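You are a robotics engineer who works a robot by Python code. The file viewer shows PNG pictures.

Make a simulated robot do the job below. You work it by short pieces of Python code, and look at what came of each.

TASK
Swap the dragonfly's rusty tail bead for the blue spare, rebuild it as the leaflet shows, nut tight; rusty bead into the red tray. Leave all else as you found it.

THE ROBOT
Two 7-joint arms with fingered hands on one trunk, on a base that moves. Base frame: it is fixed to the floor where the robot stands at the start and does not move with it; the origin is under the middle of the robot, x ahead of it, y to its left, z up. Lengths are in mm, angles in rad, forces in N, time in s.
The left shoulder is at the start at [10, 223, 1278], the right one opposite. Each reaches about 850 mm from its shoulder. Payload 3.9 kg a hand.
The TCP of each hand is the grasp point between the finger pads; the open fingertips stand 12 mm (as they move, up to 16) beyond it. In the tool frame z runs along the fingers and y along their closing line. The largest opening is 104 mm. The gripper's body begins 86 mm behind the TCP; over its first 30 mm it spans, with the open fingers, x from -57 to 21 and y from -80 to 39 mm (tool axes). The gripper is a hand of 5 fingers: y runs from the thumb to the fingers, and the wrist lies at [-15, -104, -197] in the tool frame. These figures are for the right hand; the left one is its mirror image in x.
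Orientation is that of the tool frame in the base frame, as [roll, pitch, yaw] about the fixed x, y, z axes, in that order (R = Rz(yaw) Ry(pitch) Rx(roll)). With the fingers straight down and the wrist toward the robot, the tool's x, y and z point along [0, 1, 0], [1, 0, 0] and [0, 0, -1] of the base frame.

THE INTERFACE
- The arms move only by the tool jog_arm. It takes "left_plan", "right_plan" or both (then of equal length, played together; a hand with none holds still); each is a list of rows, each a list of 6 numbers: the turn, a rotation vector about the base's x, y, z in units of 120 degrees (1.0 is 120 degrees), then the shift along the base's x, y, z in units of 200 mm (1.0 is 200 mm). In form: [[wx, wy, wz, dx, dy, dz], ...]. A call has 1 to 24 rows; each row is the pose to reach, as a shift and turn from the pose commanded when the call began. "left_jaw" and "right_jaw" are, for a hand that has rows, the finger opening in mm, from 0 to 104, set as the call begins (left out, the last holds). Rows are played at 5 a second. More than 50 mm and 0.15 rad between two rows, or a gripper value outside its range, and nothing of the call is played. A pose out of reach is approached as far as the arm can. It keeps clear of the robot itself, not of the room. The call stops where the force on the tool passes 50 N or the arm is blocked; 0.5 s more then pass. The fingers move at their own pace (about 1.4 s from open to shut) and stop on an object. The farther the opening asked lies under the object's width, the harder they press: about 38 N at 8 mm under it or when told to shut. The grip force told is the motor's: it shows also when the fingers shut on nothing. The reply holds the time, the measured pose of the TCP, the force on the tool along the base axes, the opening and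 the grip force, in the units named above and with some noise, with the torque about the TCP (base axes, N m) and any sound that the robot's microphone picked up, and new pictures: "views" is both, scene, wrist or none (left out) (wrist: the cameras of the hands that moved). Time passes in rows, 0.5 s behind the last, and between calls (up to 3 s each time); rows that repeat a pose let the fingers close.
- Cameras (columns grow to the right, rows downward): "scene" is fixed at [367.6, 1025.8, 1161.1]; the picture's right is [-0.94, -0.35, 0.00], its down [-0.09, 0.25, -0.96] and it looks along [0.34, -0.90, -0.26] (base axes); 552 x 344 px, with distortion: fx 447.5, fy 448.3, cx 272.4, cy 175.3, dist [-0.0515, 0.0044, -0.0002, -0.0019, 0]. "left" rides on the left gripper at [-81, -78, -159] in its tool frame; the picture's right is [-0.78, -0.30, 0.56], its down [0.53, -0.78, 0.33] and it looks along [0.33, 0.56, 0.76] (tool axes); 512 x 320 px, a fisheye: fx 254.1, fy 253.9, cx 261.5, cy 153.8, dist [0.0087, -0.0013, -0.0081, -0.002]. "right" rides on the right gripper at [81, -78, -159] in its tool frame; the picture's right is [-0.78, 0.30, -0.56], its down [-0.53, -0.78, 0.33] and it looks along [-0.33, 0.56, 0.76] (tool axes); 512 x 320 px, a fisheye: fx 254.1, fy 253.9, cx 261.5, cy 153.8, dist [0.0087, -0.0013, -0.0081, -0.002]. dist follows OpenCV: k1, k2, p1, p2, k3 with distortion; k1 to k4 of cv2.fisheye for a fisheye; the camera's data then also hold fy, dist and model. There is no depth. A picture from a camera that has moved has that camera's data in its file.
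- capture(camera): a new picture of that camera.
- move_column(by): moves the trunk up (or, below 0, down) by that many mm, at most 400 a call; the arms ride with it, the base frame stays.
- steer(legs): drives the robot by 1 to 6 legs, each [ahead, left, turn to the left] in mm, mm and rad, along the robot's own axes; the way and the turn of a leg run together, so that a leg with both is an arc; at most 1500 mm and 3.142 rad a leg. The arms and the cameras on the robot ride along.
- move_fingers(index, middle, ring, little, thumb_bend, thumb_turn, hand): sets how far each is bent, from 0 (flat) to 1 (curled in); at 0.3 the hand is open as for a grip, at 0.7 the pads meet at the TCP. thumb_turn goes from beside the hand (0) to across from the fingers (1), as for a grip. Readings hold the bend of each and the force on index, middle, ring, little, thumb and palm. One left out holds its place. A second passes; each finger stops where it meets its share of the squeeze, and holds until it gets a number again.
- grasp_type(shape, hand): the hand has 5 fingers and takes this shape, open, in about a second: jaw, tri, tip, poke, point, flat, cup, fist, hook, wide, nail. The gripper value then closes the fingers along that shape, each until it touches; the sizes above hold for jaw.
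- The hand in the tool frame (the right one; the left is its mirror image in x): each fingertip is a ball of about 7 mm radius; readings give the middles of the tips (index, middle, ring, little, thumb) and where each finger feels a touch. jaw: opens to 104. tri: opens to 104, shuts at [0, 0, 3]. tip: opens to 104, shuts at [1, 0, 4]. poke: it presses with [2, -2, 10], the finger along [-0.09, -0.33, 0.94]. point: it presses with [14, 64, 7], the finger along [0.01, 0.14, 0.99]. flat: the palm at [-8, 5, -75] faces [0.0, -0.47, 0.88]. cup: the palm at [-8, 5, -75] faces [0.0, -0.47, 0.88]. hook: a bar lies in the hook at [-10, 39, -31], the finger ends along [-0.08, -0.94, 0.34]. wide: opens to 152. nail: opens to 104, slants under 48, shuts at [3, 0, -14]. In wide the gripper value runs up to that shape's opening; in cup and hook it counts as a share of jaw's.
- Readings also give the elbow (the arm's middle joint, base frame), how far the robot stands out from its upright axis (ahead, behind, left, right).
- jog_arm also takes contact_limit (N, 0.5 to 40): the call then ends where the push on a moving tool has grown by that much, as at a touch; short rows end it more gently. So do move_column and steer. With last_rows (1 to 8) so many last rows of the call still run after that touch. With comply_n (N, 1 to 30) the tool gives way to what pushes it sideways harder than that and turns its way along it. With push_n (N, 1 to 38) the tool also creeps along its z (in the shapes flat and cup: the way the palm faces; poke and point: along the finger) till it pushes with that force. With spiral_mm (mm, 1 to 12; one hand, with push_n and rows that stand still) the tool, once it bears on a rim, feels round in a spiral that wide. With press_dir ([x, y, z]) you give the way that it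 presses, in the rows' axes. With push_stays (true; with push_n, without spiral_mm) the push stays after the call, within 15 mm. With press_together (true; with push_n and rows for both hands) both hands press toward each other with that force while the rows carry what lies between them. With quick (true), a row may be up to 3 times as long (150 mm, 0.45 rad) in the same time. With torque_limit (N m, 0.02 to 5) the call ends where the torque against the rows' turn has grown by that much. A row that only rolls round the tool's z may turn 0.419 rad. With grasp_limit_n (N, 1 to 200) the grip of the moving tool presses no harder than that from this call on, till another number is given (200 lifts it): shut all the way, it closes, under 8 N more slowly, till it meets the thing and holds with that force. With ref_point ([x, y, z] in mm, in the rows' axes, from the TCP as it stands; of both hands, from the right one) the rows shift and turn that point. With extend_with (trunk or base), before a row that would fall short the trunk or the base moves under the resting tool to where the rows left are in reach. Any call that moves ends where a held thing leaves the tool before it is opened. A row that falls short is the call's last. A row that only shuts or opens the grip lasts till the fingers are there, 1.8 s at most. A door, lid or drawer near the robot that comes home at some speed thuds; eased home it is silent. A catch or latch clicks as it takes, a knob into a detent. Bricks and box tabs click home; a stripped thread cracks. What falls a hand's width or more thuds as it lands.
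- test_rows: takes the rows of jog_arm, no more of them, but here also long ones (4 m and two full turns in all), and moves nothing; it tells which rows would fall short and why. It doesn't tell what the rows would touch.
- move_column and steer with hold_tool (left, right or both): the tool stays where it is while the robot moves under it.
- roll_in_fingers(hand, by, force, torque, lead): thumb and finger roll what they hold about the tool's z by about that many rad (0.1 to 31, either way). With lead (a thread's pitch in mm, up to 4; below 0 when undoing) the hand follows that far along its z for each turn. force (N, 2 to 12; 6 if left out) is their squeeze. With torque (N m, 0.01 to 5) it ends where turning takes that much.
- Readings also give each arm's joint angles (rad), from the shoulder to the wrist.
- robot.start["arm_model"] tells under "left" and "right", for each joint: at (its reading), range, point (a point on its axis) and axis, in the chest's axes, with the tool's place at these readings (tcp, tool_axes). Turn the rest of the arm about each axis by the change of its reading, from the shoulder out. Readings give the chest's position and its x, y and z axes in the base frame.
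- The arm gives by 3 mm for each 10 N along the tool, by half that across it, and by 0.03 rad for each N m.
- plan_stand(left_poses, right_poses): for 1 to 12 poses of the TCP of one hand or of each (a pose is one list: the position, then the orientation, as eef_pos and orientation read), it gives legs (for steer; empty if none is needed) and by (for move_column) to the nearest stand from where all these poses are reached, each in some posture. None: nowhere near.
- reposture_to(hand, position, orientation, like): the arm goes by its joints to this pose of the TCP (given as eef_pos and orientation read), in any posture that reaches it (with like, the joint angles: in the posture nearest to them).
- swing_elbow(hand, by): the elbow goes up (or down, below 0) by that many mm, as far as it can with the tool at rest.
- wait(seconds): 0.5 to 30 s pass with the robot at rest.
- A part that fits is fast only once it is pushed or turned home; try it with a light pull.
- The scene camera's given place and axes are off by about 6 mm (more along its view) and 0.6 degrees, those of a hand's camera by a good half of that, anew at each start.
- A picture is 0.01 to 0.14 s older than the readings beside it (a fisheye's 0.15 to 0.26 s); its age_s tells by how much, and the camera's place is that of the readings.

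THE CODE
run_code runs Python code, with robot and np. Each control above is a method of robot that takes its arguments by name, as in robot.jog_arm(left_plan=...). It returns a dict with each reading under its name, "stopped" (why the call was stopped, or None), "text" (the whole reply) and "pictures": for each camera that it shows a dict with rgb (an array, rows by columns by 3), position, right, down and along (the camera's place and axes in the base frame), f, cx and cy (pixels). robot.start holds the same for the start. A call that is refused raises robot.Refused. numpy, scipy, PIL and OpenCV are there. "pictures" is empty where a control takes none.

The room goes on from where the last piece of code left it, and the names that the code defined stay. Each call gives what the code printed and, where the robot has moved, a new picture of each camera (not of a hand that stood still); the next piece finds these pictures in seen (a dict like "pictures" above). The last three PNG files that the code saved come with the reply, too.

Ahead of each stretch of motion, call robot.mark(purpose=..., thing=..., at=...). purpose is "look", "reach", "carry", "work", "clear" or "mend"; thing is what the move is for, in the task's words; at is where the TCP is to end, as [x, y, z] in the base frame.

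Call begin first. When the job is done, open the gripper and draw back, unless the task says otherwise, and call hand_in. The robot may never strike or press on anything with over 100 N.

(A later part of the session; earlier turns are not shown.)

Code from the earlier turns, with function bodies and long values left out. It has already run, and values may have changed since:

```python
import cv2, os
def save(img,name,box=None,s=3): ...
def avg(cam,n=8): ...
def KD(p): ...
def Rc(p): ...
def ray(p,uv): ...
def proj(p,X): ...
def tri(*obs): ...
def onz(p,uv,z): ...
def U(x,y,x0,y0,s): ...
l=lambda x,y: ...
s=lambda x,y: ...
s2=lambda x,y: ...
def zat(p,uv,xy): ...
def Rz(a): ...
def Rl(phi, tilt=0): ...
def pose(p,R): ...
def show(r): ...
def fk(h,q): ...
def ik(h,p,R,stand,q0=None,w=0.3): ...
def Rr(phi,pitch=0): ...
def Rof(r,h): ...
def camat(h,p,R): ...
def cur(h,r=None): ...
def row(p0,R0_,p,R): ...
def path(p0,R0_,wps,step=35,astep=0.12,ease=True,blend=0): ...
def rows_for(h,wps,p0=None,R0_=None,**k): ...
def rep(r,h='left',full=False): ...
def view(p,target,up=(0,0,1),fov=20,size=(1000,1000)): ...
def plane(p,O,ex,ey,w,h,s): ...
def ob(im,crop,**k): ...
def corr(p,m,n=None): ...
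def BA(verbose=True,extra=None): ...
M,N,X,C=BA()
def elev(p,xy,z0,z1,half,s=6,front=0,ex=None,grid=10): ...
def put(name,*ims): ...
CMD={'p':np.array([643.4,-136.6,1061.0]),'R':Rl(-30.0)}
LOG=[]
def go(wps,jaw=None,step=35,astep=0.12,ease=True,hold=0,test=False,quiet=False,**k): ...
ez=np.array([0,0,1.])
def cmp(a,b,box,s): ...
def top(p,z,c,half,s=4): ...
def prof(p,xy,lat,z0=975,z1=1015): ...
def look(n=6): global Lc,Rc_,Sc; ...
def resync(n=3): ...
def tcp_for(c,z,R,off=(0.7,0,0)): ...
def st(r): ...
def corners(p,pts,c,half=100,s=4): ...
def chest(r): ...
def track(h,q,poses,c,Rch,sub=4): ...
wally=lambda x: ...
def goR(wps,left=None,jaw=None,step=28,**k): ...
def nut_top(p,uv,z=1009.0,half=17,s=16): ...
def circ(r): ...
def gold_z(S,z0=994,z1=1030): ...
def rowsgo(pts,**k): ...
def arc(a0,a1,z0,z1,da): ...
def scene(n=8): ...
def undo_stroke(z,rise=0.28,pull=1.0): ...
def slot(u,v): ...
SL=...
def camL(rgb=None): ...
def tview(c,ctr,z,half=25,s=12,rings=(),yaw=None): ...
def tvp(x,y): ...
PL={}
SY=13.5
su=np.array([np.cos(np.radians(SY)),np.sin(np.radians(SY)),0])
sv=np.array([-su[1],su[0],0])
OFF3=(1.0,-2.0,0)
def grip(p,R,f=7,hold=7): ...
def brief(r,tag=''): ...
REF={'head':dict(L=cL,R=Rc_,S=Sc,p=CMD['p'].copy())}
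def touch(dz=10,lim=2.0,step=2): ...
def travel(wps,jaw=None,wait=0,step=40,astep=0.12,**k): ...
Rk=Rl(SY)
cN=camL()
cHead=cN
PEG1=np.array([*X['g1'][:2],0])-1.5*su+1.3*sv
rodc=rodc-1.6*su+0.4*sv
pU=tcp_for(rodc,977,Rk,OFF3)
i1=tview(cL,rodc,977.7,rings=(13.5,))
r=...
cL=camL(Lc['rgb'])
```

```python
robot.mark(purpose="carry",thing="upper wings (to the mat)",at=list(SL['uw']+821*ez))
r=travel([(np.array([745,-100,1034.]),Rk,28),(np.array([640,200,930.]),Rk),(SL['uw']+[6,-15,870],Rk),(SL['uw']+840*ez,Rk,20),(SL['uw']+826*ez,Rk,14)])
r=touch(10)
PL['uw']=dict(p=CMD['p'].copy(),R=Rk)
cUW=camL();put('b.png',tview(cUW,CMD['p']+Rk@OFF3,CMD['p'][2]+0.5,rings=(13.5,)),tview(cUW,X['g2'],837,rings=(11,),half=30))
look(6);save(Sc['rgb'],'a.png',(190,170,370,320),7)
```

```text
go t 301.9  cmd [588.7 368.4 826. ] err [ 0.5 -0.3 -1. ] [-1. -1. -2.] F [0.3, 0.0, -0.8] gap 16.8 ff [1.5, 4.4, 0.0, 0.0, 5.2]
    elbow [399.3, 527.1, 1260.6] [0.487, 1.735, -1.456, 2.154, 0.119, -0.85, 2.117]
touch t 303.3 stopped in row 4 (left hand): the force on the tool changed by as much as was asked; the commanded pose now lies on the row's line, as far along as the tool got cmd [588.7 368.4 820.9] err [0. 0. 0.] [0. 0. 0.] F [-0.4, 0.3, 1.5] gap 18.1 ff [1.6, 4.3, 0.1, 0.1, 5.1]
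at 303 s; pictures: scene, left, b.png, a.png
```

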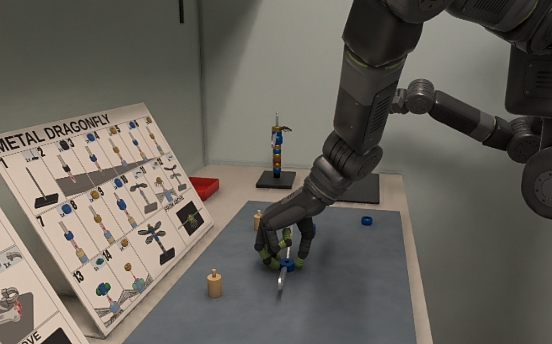

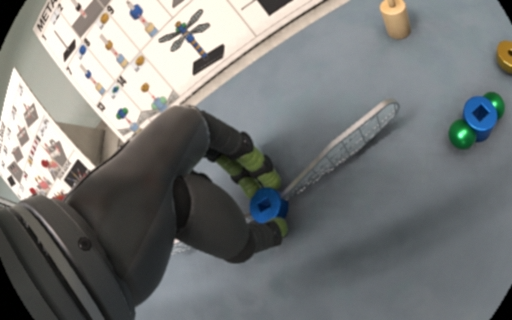

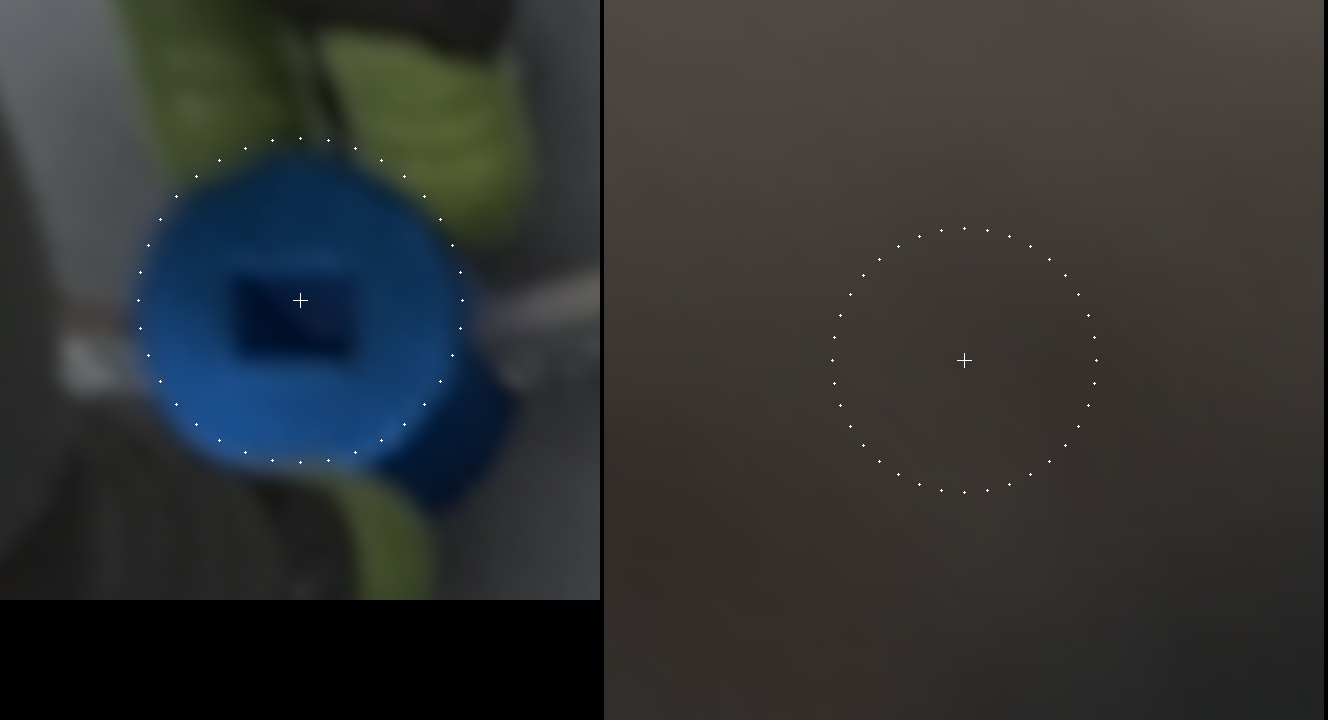

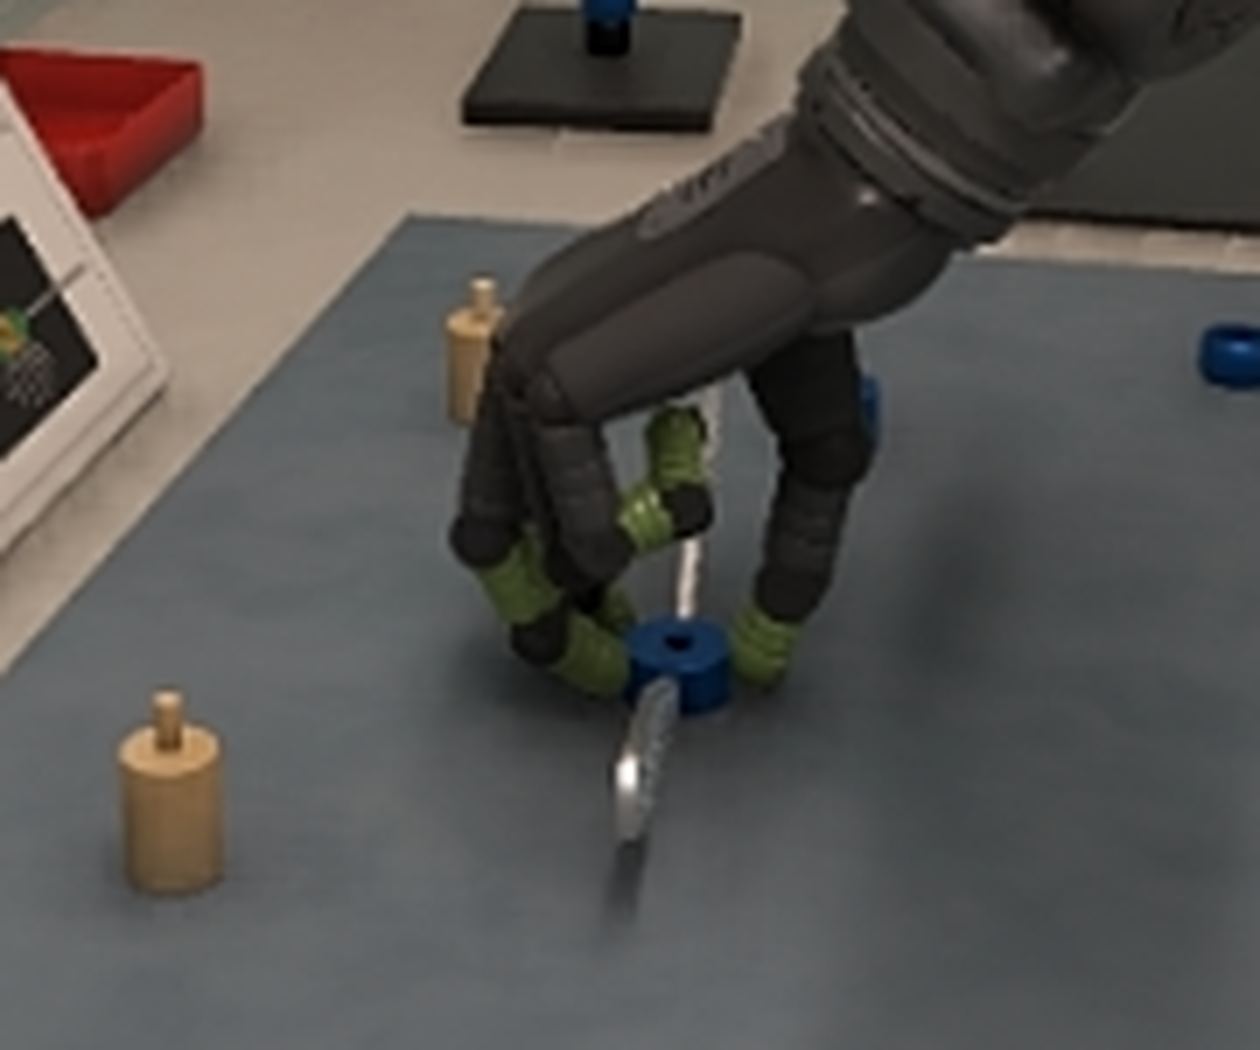

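```python
PL['uw']['c']=CMD['p']+Rk@np.array([1.3,-3.4,0])
im=tview(REF['uw']['L'],rodc,957.5,half=55,s=9,rings=(13.5,21))
n=55*9
for a in (-60,-50,-30,-10,10,30,50,60):
    cv2.line(im,(int(n+np.sin(np.radians(a))*47*9),int(n+np.cos(np.radians(a))*47*9)),(int(n+np.sin(np.radians(a))*52*9),int(n+np.cos(np.radians(a))*52*9)),(255,0,0),1)
put('a.png',im)
```

```text
at 303 s; pictures: a.png
```

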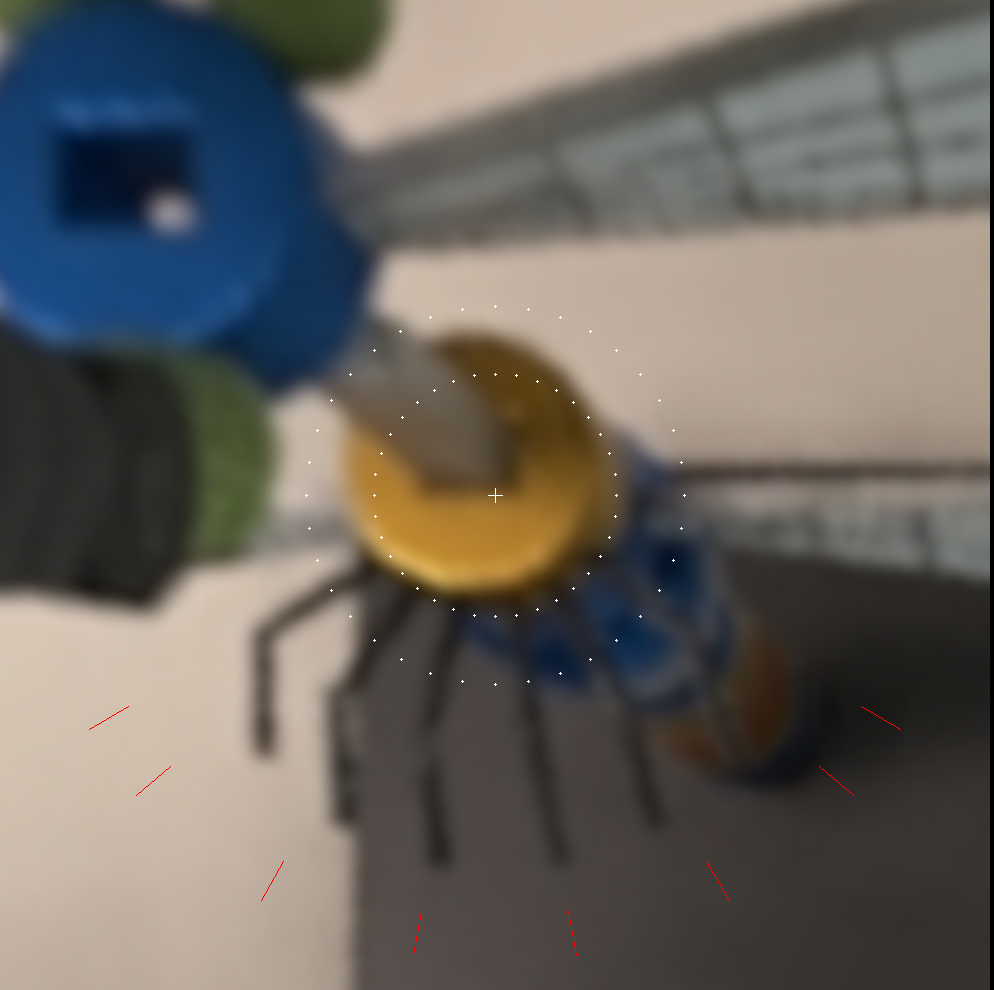

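```python
robot.mark(purpose="clear",thing="upper wings",at=list(CMD['p']+40*ez))
r=rowsgo([(CMD['p'],CMD['R'])],left_jaw=41)
Rg=Rl(SY-77);OFFG=(-0.7,-3.0,0)
pG=tcp_for(rodc,965,Rg,OFFG)
robot.mark(purpose="reach",thing="legs",at=list(pG))
r=travel([(CMD['p']+40*ez,Rk,20),(np.array([645,190,940.]),Rl(-10),46),(np.array([735,-70,1028.]),Rl(-48),46),(pG+[-8,10,62],Rg,35),(pG+48*ez,Rg,15),(pG+6*ez,Rg,15)],astep=0.14)
look(8);cL=camL(Lc['rgb'])
put('a.png',tview(cL,rodc,963.5,rings=(13.5,),half=35,s=10),elev(Rc_,rodc[:2],930,1020,45,s=8))
```

```text
go t 310.3  cmd [ 797.5 -154.5  971. ] err [-0.2 -0.1  1.5] [1. 2. 4.] F [-0.2, 0.1, 0.1] gap 39.3 ff [0.0, 0.0, 0.0, 0.0, 0.1]
    elbow [559.6, 168.9, 1145.2] [1.274, 0.344, -1.002, 0.822, 1.194, -1.061, -0.251]
at 310 s; pictures: scene, left, a.png
```

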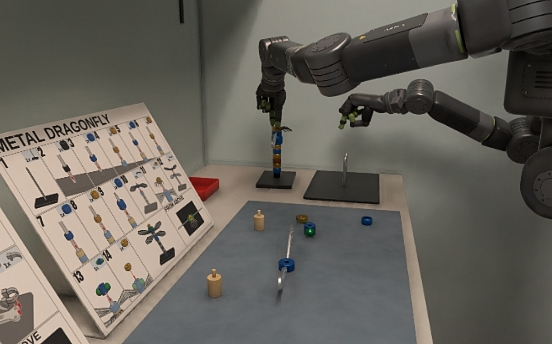

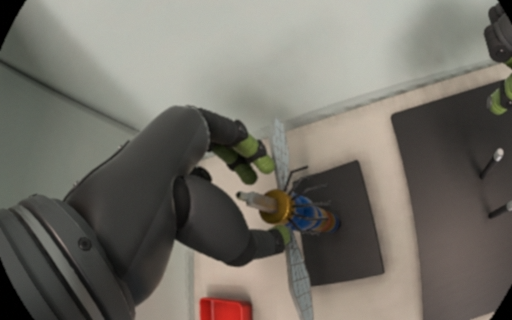

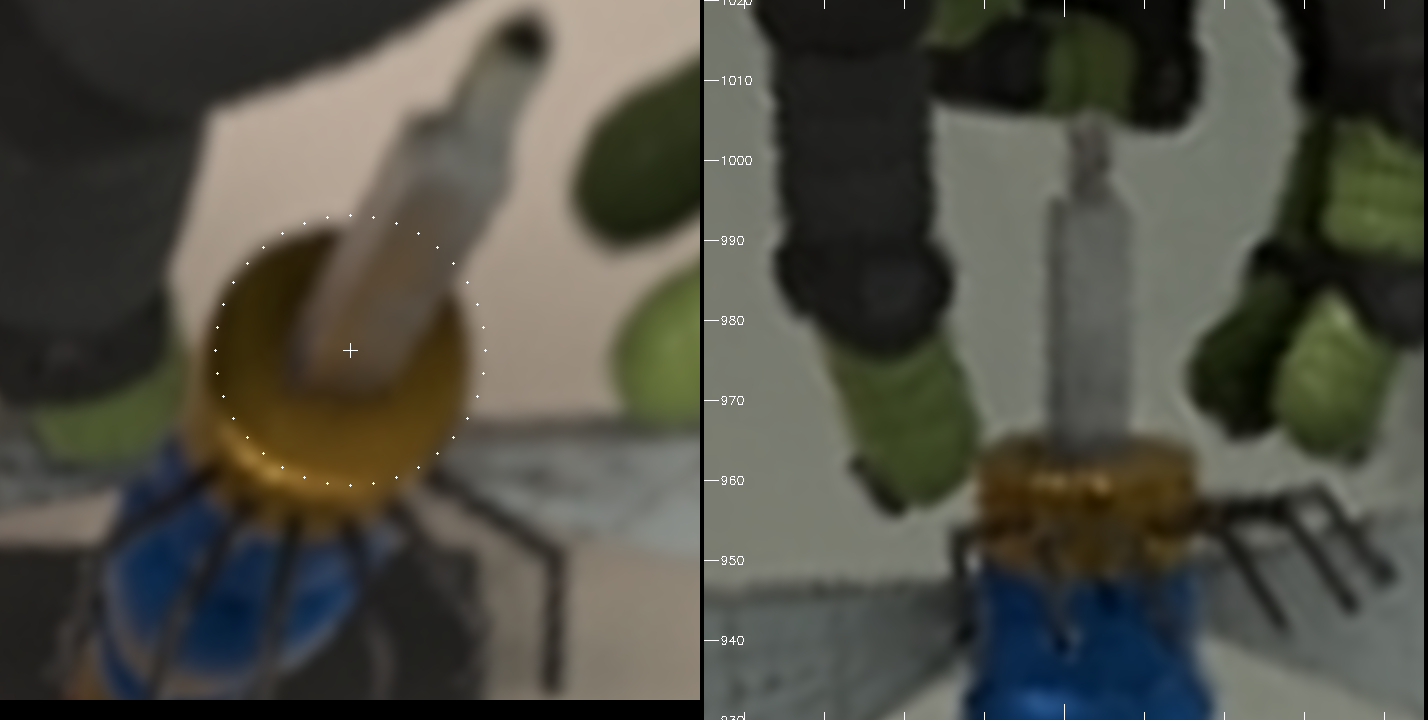

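```python
rodg=rodc-0.9*su+1.0*sv
pG=tcp_for(rodg,963.4,Rg,OFFG)
r=rowsgo(path(CMD['p'],Rg,[(pG,Rg,4)],ease=False),contact_limit=4);brief(r)
r=grip(pG,Rg,f=7)
look(8);cL=camL(Lc['rgb']);i1=tview(cL,rodg,962.5,rings=(13.5,),half=35,s=10)
put('a.png',i1,elev(Rc_,rodc[:2],930,1020,45,s=8))
```

```text
t 311.0  cmd [ 796.4 -153.7  963.4] err [-0.3  1.   0.8] [2. 2. 1.] F [0.6, 0.8, 0.5] gap 39.3 ff [0.0, 0.0, 0.0, 0.1, 0.0]
grip t 313.3  cmd [ 796.4 -153.7  963.4] err [-0.4  0.7  1.3] [0. 1. 1.] F [-0.6, -0.9, 0.0] gap 18.3 ff [3.9, 2.0, 0.0, 0.1, 5.3]
   M [-0.01, 0.0, -0.03] tips [[-9.1, 14.6, 5.1], [8.9, 15.2, 3.9], [1.5, -20.8, 2.5]] touch [[-6.3, 10.0, 5.3], [5.8, 11.1, 4.5], None, None, [0.0, -14.7, 3.2]]
at 313 s; pictures: scene, left, a.png
```

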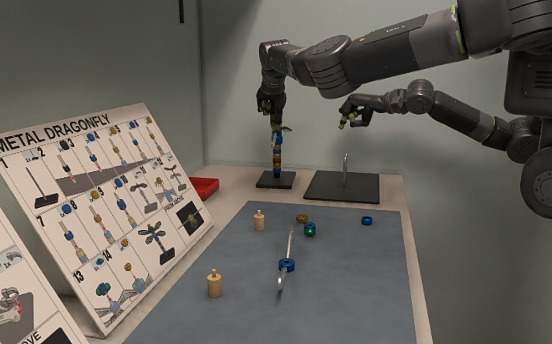

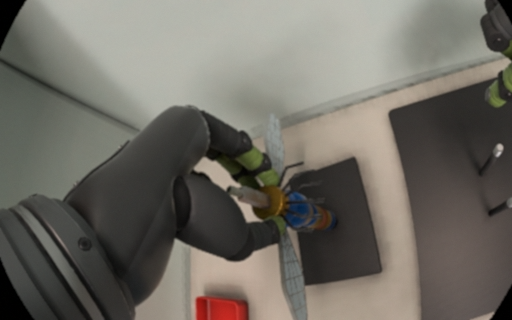

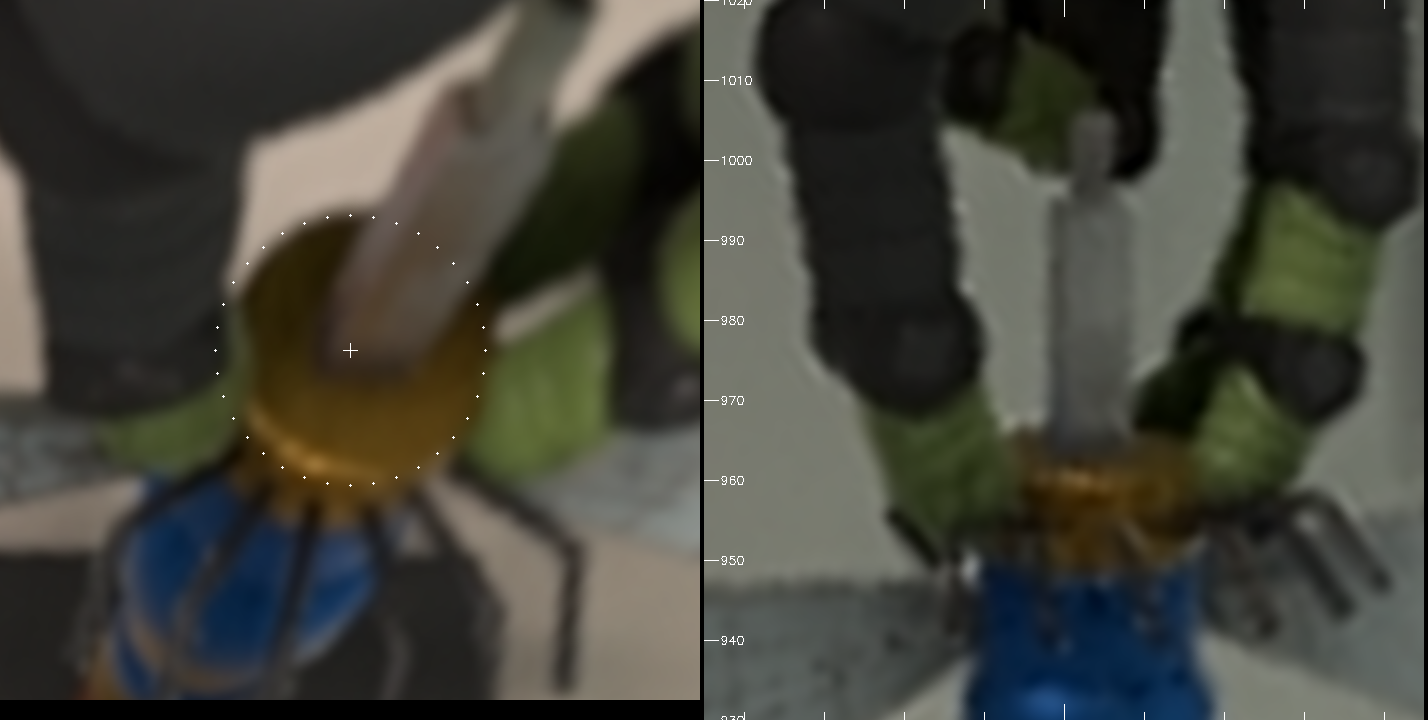

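```python
robot.mark(purpose="carry",thing="legs",at=list(pG+70*ez))
r=rowsgo(path(pG,Rg,[(pG+6*ez,Rg,3),(pG+70*ez,Rg,6)]),contact_limit=6);brief(r);st(r)
look(8);cL=camL(Lc['rgb'])
put('a.png',tview(cL,rodg,962.5+70,rings=(13.5,),half=35,s=10),tview(cL,rodg,948.5,rings=(13.5,),half=35,s=10))
put('b.png',elev(Rc_,rodc[:2],930,1070,50,s=7),elev(Sc,rodc[:2],930,1070,50,s=7))
REF['legs']=dict(L=cL,R=Rc_,S=Sc,p=CMD['p'].copy())
```

```text
t 316.8  cmd [ 796.4 -153.7 1033.4] err [-0.5  0.3 -0.3] [0. 1. 1.] F [-0.5, 0.1, 1.0] gap 18.2 ff [3.6, 1.7, 0.0, 0.0, 5.1]
   M [-0.04, -0.01, -0.03] tips [[-9.2, 14.0, 5.1], [8.9, 15.2, 3.9], [-0.5, -20.8, 2.6]] touch [[-7.6, 9.8, 5.7], [5.9, 10.4, 3.6], None, None, [0.3, -15.5, 2.6]]
at 317 s; pictures: scene, left, a.png, b.png
```

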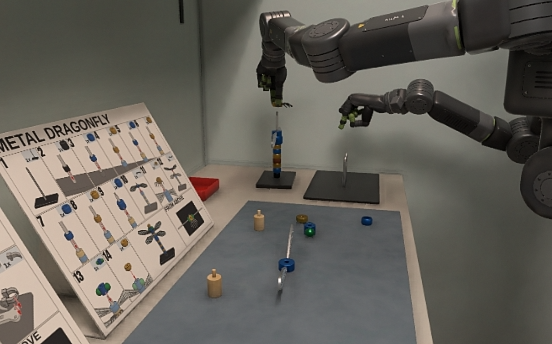

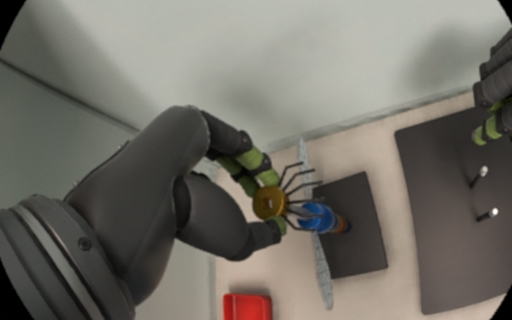

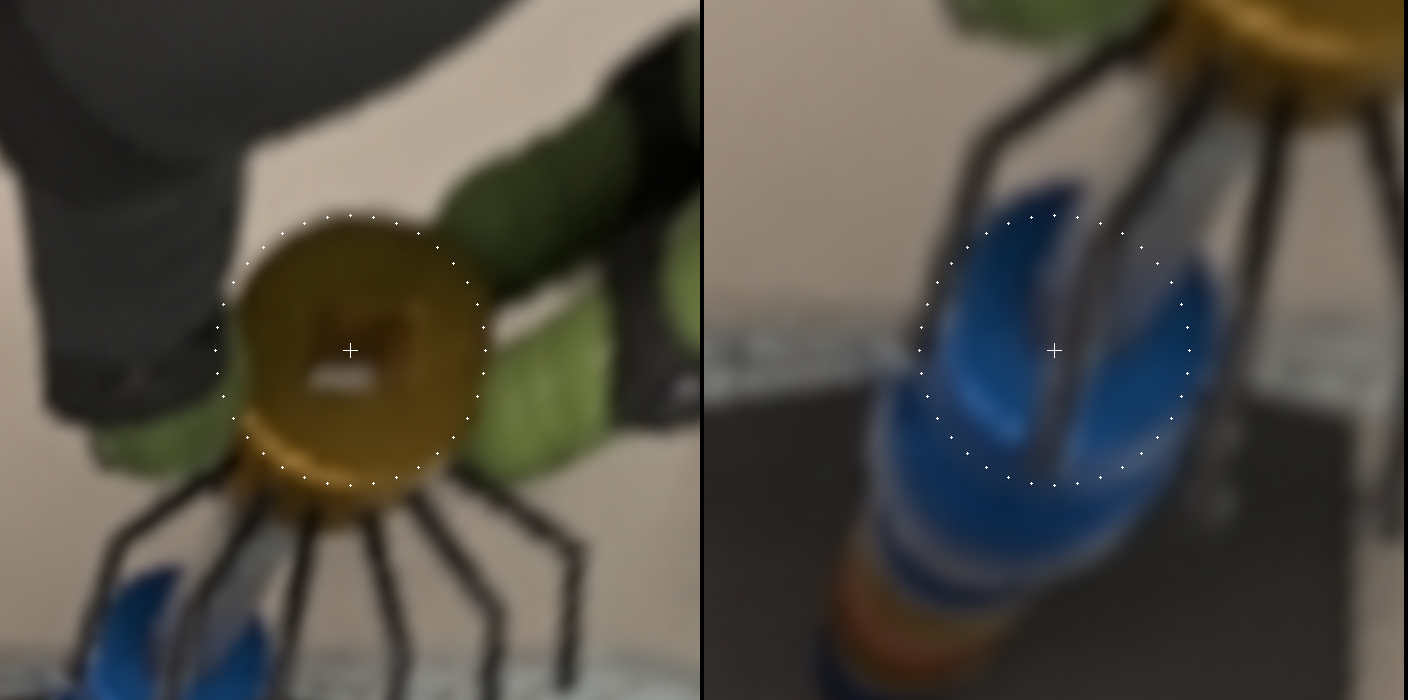

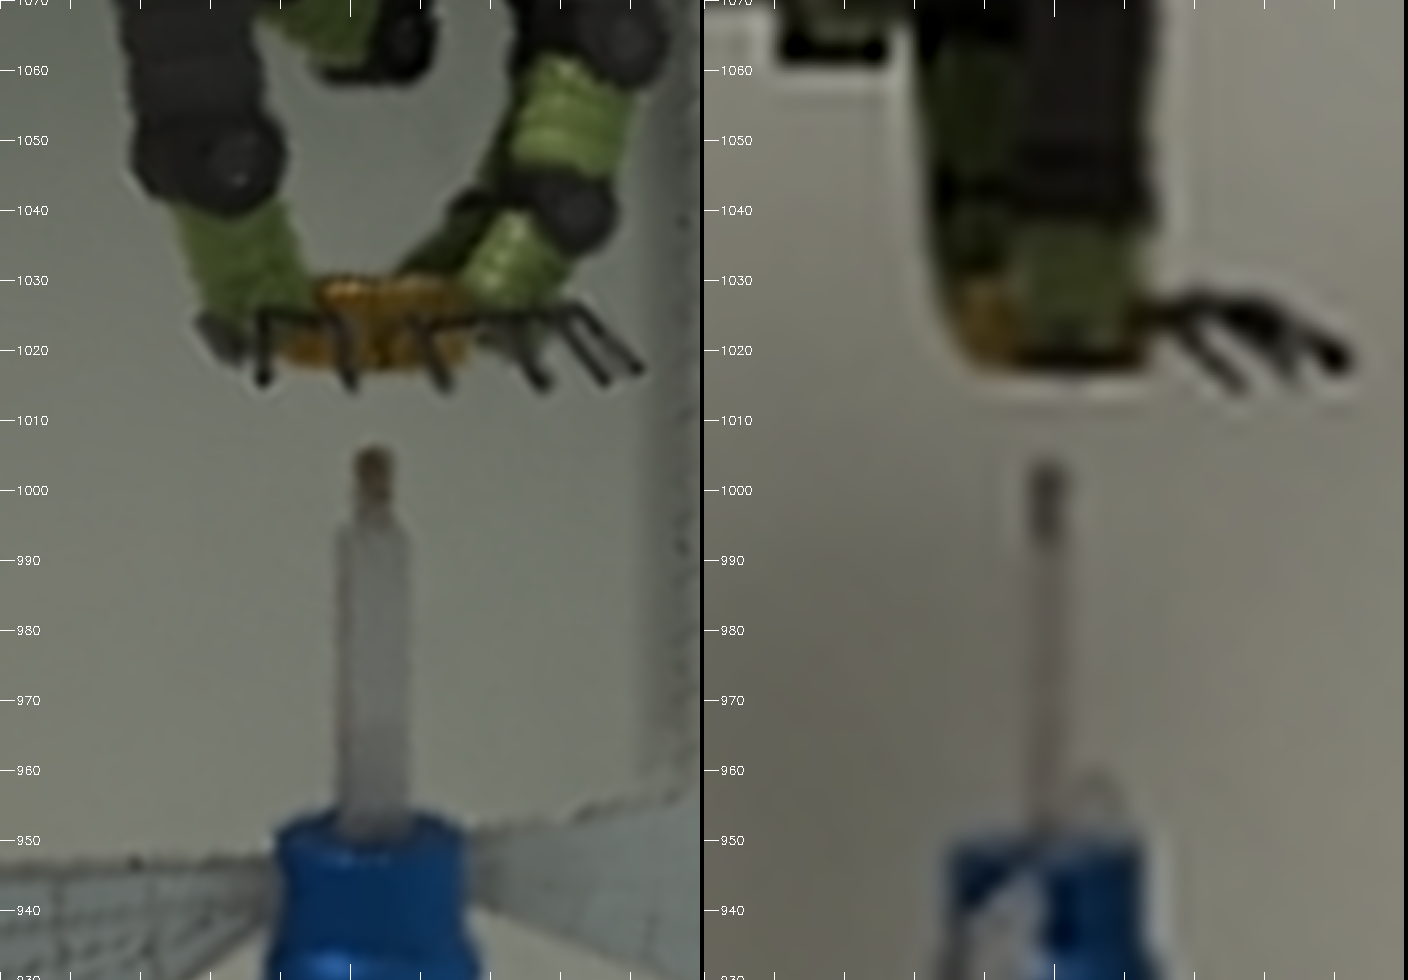

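```python
hG=rodg+0.3*su-0.8*sv-pG*[1,1,0];print(hG)
pP=PEG1-hG+866*ez
robot.mark(purpose="carry",thing="legs (onto a parking peg)",at=list(PEG1-hG+850*ez))
r=travel([(np.array([765,-70,1024.]),Rg,28),(np.array([708,170,925.]),Rg),(pP+22*ez,Rg,28),(pP,Rg,10)])
look(10);cL=camL(Lc['rgb'])
put('a.png',tview(cL,PEG1,865.3,rings=(13.5,),half=30,s=10),tview(cL,PEG1,837.2,rings=(11,),half=30,s=10))
put('b.png',elev(Sc,PEG1[:2],810,890,50,s=12))
```

```text
[-1.5  1.7  0. ]
go t 321.3  cmd [699.7 219.  866. ] err [-0.3 -1.   1.2] [0. 1. 1.] F [0.1, 0.5, 0.0] gap 18.4 ff [3.8, 1.9, 0.0, 0.0, 5.2]
    elbow [444.3, 493.0, 1176.3] [0.487, 1.412, -0.859, 1.665, 1.745, -0.63, -0.585]
at 321 s; pictures: scene, left, a.png, b.png
```

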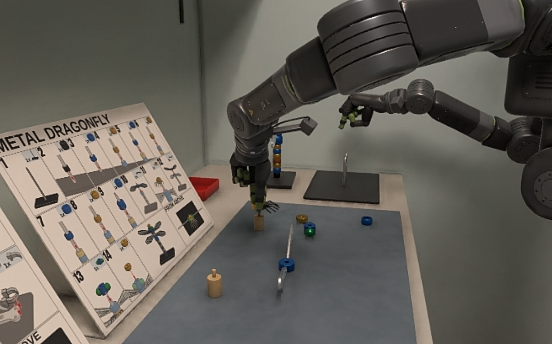

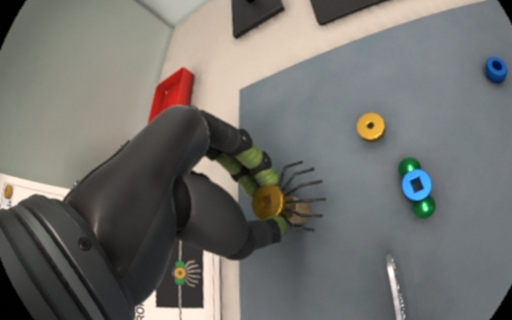

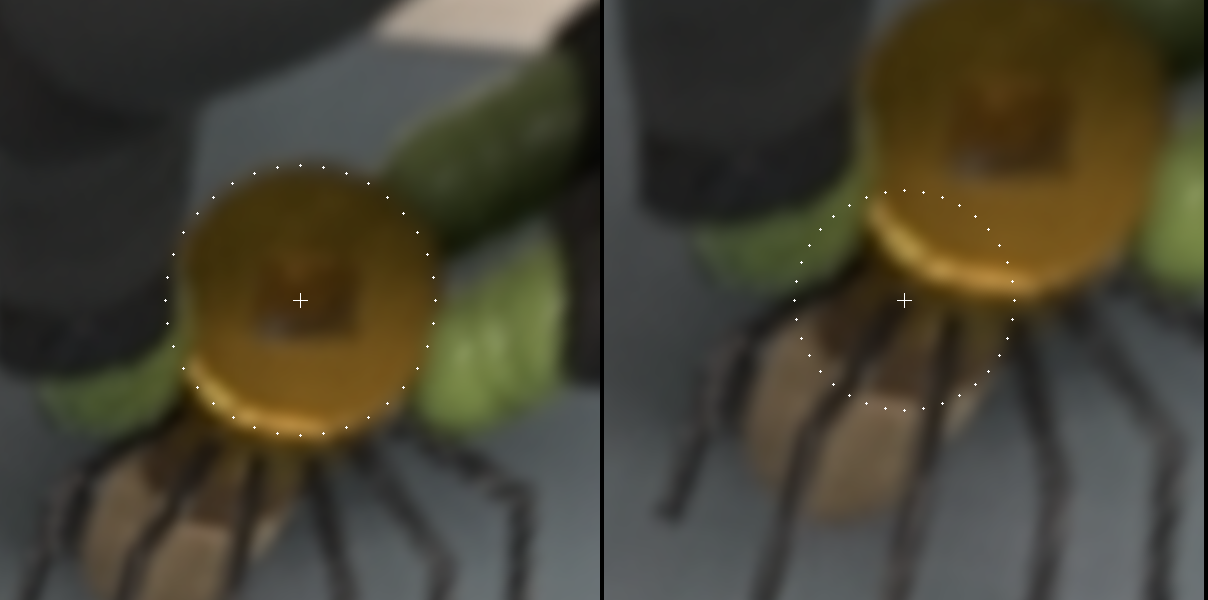

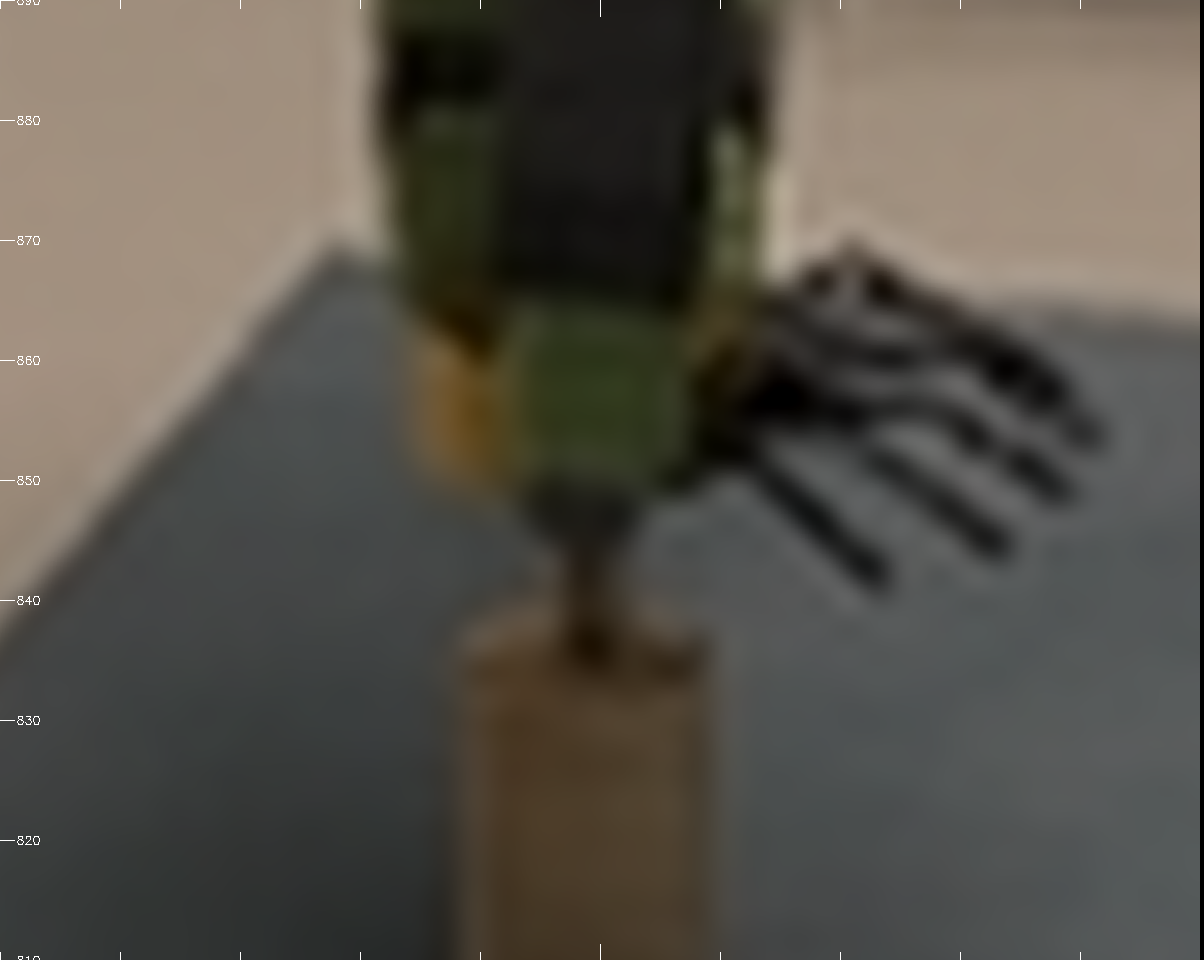

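```python
p1=CMD['p']-0.35*su-0.3*sv
def touch_to(pxy,zend,lim=2.0,step=2):
    p0=CMD['p'].copy();R0_=CMD['R'].copy();dz=p0[2]-zend;n=int(np.ceil(dz/step))
    r=rowsgo([(np.array([pxy[0],pxy[1],p0[2]-dz*(i+1)/n]),R0_) for i in range(n)],contact_limit=lim)
    if r['stopped']:
        e=np.mean([l[2] for l in LOG[-3:-1]],0)
        CMD['p']=np.array([pxy[0],pxy[1],r['left_eef_pos'][2]-e[2]]);CMD['R']=R0_
    brief(r,'touch');print('    meas',r['left_eef_pos']);return r
r=touch_to(p1,846,lim=1.8,step=1.6);st(r)
look(8);cL=camL(Lc['rgb'])
put('a.png',tview(cL,PEG1,CMD['p'][2]-0.7,rings=(13.5,),half=30,s=10),elev(Sc,PEG1[:2],810,890,50,s=8))
```

```text
touch t 324.4 stopped in row 13 (left hand): the force on the tool changed by as much as was asked; the commanded pose now lies on the row's line, as far along as the tool got cmd [699.5 218.6 849.8] err [0. 0. 0.] [0. 0. 0.] F [0.7, 0.0, 1.1] gap 18.5 ff [3.5, 1.7, 0.0, 0.1, 5.6]
    meas [698.6, 219.0, 850.2]
   M [-0.02, -0.04, 0.02] tips [[-11.1, 14.6, 3.4], [10.1, 14.6, 3.9], [-0.5, -19.9, 3.1]] touch [[-8.1, 10.9, 5.1], [7.2, 10.2, 4.4], None, None, [0.1, -14.5, 2.9]]
at 324 s; pictures: scene, left, a.png
```

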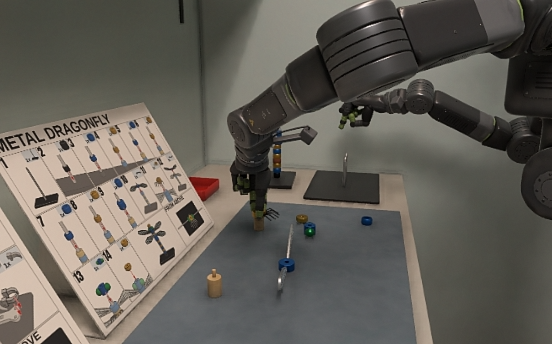

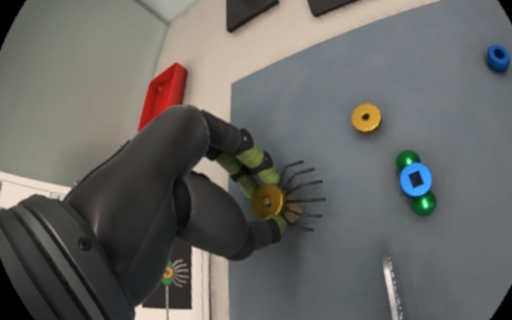

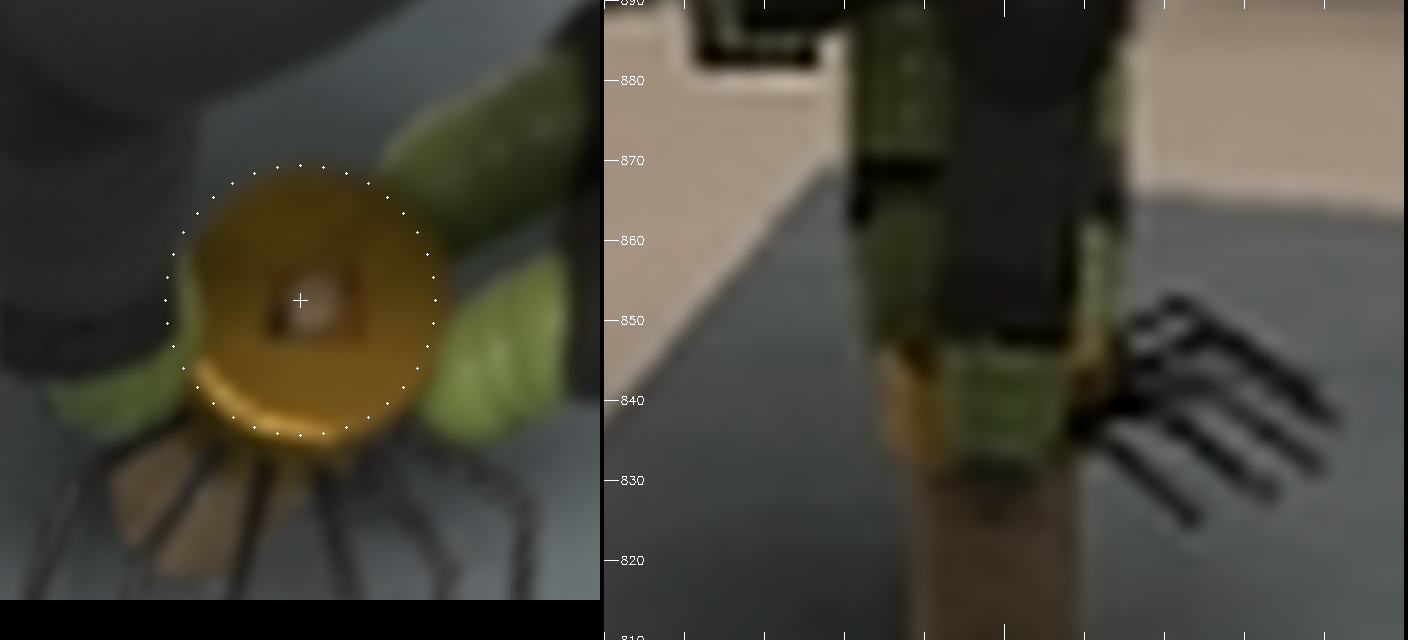

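```python
PL['legs']=dict(p=CMD['p'].copy(),R=Rg,c=PEG1-0.1*su-1.3*sv);cLegs=cL
robot.mark(purpose="clear",thing="legs",at=list(CMD['p']+30*ez))
r=rowsgo([(CMD['p'],CMD['R'])],left_jaw=41)
OFF3=(0.8,-2.8,0)
pW=tcp_for(rodc,950.5,Rk,OFF3)
robot.mark(purpose="reach",thing="lower wings",at=list(pW))
r=travel([(CMD['p']+26*ez,Rg,16),(np.array([720,90,960.]),Rl(-28),46),(np.array([765,-90,1028.]),Rl(5),46),(pW+[-6,8,76],Rk,35),(pW+62*ez,Rk,15),(pW+10*ez,Rk,20),(pW,Rk,10)],astep=0.14)
look(8);cL=camL(Lc['rgb'])
put('a.png',tview(cL,rodc,951,rings=(13.5,)),elev(Rc_,rodc[:2],920,1050,45,s=6),elev(Sc,rodc[:2],920,1050,55,s=6))
```

```text
go t 330.7  cmd [ 798.5 -152.2  950.5] err [-1.5 -1.3  1.9] [ 3.  4. -3.] F [-0.2, 0.0, -1.4] gap 41.0 ff [0.0, 0.0, 0.0, 0.0, 0.0]
    elbow [523.7, 93.1, 1130.0] [1.248, 0.089, -0.984, 0.745, 0.321, -1.48, 1.276]
at 331 s; pictures: scene, left, a.png
```

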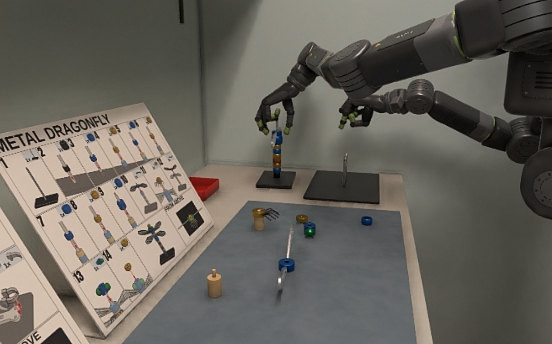

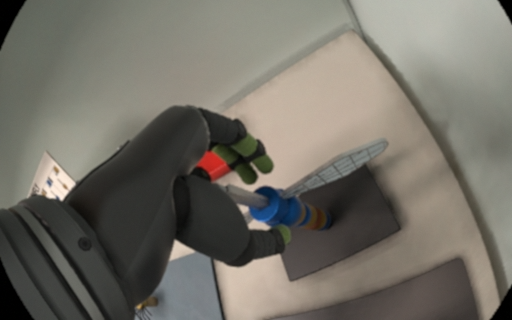

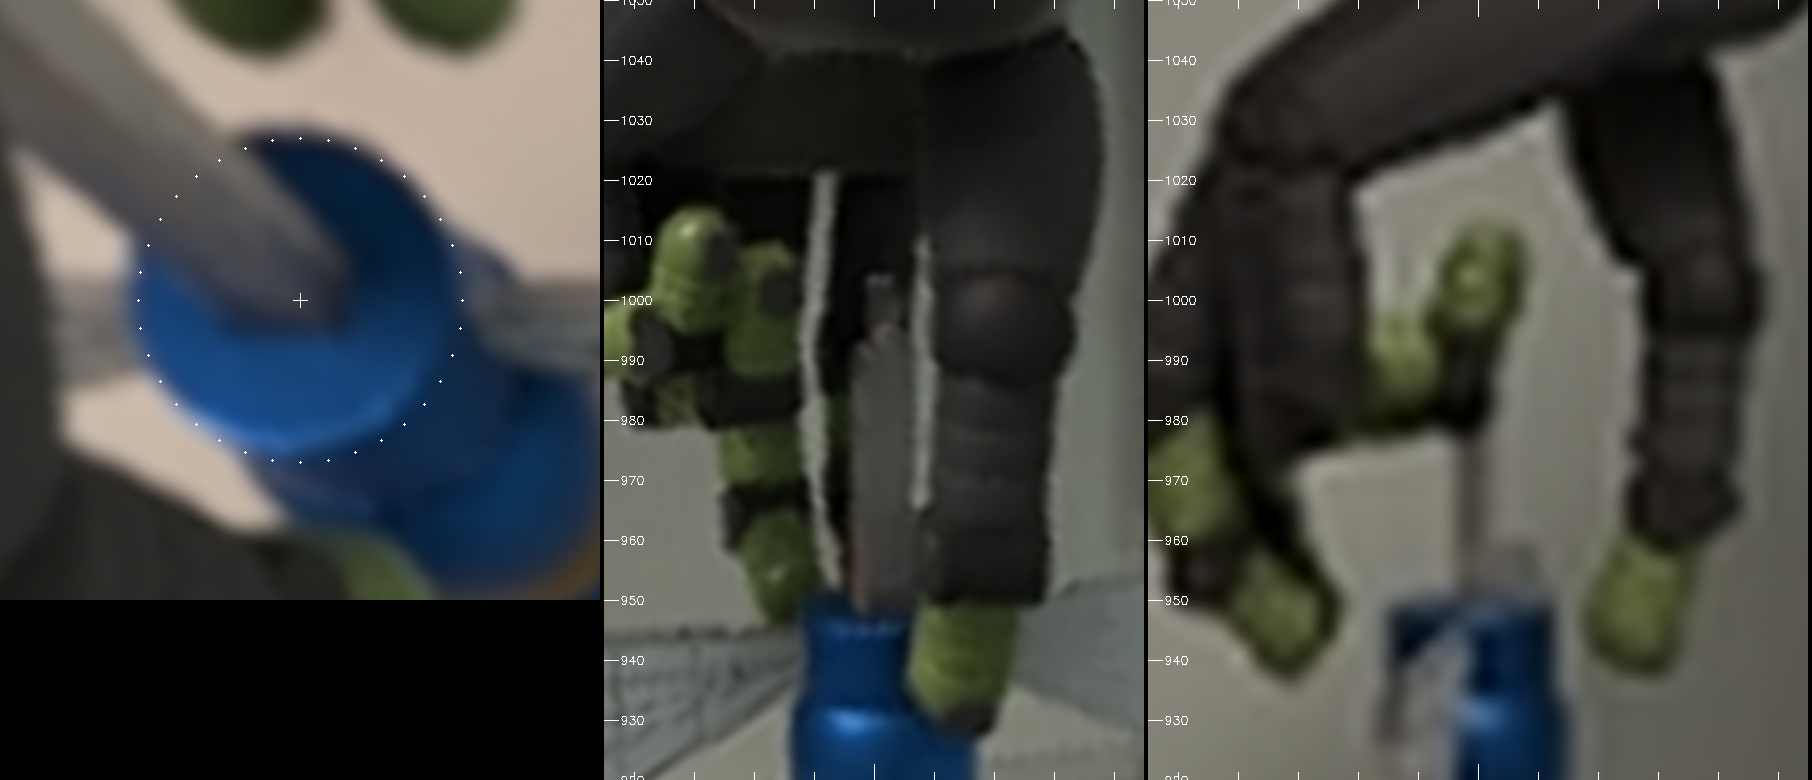

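```python
rodw=rodc+1.3*su+1.3*sv
pW=tcp_for(rodw,949.3,Rk,OFF3)
r=grip(pW,Rk,f=7)
look(8);cL=camL(Lc['rgb']);i1=tview(cL,rodw,950,rings=(13.5,))
robot.mark(purpose="carry",thing="lower wings",at=list(pW+84*ez))
if min(r['left_finger forces'][i] for i in (0,1,4))>1:
    r=rowsgo(path(pW,Rk,[(pW+6*ez,Rk,3),(pW+84*ez,Rk,6)]),contact_limit=6);brief(r);st(r)
look(8);cL=camL(Lc['rgb'])
put('a.png',i1,tview(cL,rodw,950+84,rings=(13.5,)))
put('b.png',elev(Rc_,rodc[:2],920,1070,110,s=4),elev(Sc,rodc[:2],920,1070,50,s=6))
REF['lw']=dict(L=cL,R=Rc_,S=Sc,p=CMD['p'].copy())
```

```text
grip t 332.6  cmd [ 799.4 -150.7  949.3] err [-0.8 -0.2  0.5] [ 3.  4. -3.] F [1.2, 0.7, 0.0] gap 18.2 ff [2.1, 1.8, 0.1, 0.0, 2.9]
   M [0.01, 0.01, -0.01] tips [[-8.6, 12.8, 3.5], [8.8, 12.5, 3.6], [0.4, -23.9, 3.1]] touch [[-8.2, 8.2, 3.7], [6.2, 9.1, 3.4], None, None, [-0.3, -18.4, 3.7]]
 t 336.8  cmd [ 799.4 -150.7 1033.3] err [-0.5  0.7  0.1] [ 3.  4. -3.] F [-0.1, 0.4, -0.3] gap 19.6 ff [2.5, 2.4, 0.0, 0.1, 4.4]
   M [-0.02, 0.0, 0.02] tips [[-8.6, 12.8, 3.5], [8.9, 11.8, 4.2], [0.4, -23.9, 3.1]] touch [[-7.1, 7.6, 4.3], [5.9, 7.7, 4.7], None, None, [-0.4, -18.6, 2.6]]
at 337 s; pictures: scene, left, a.png, b.png
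```

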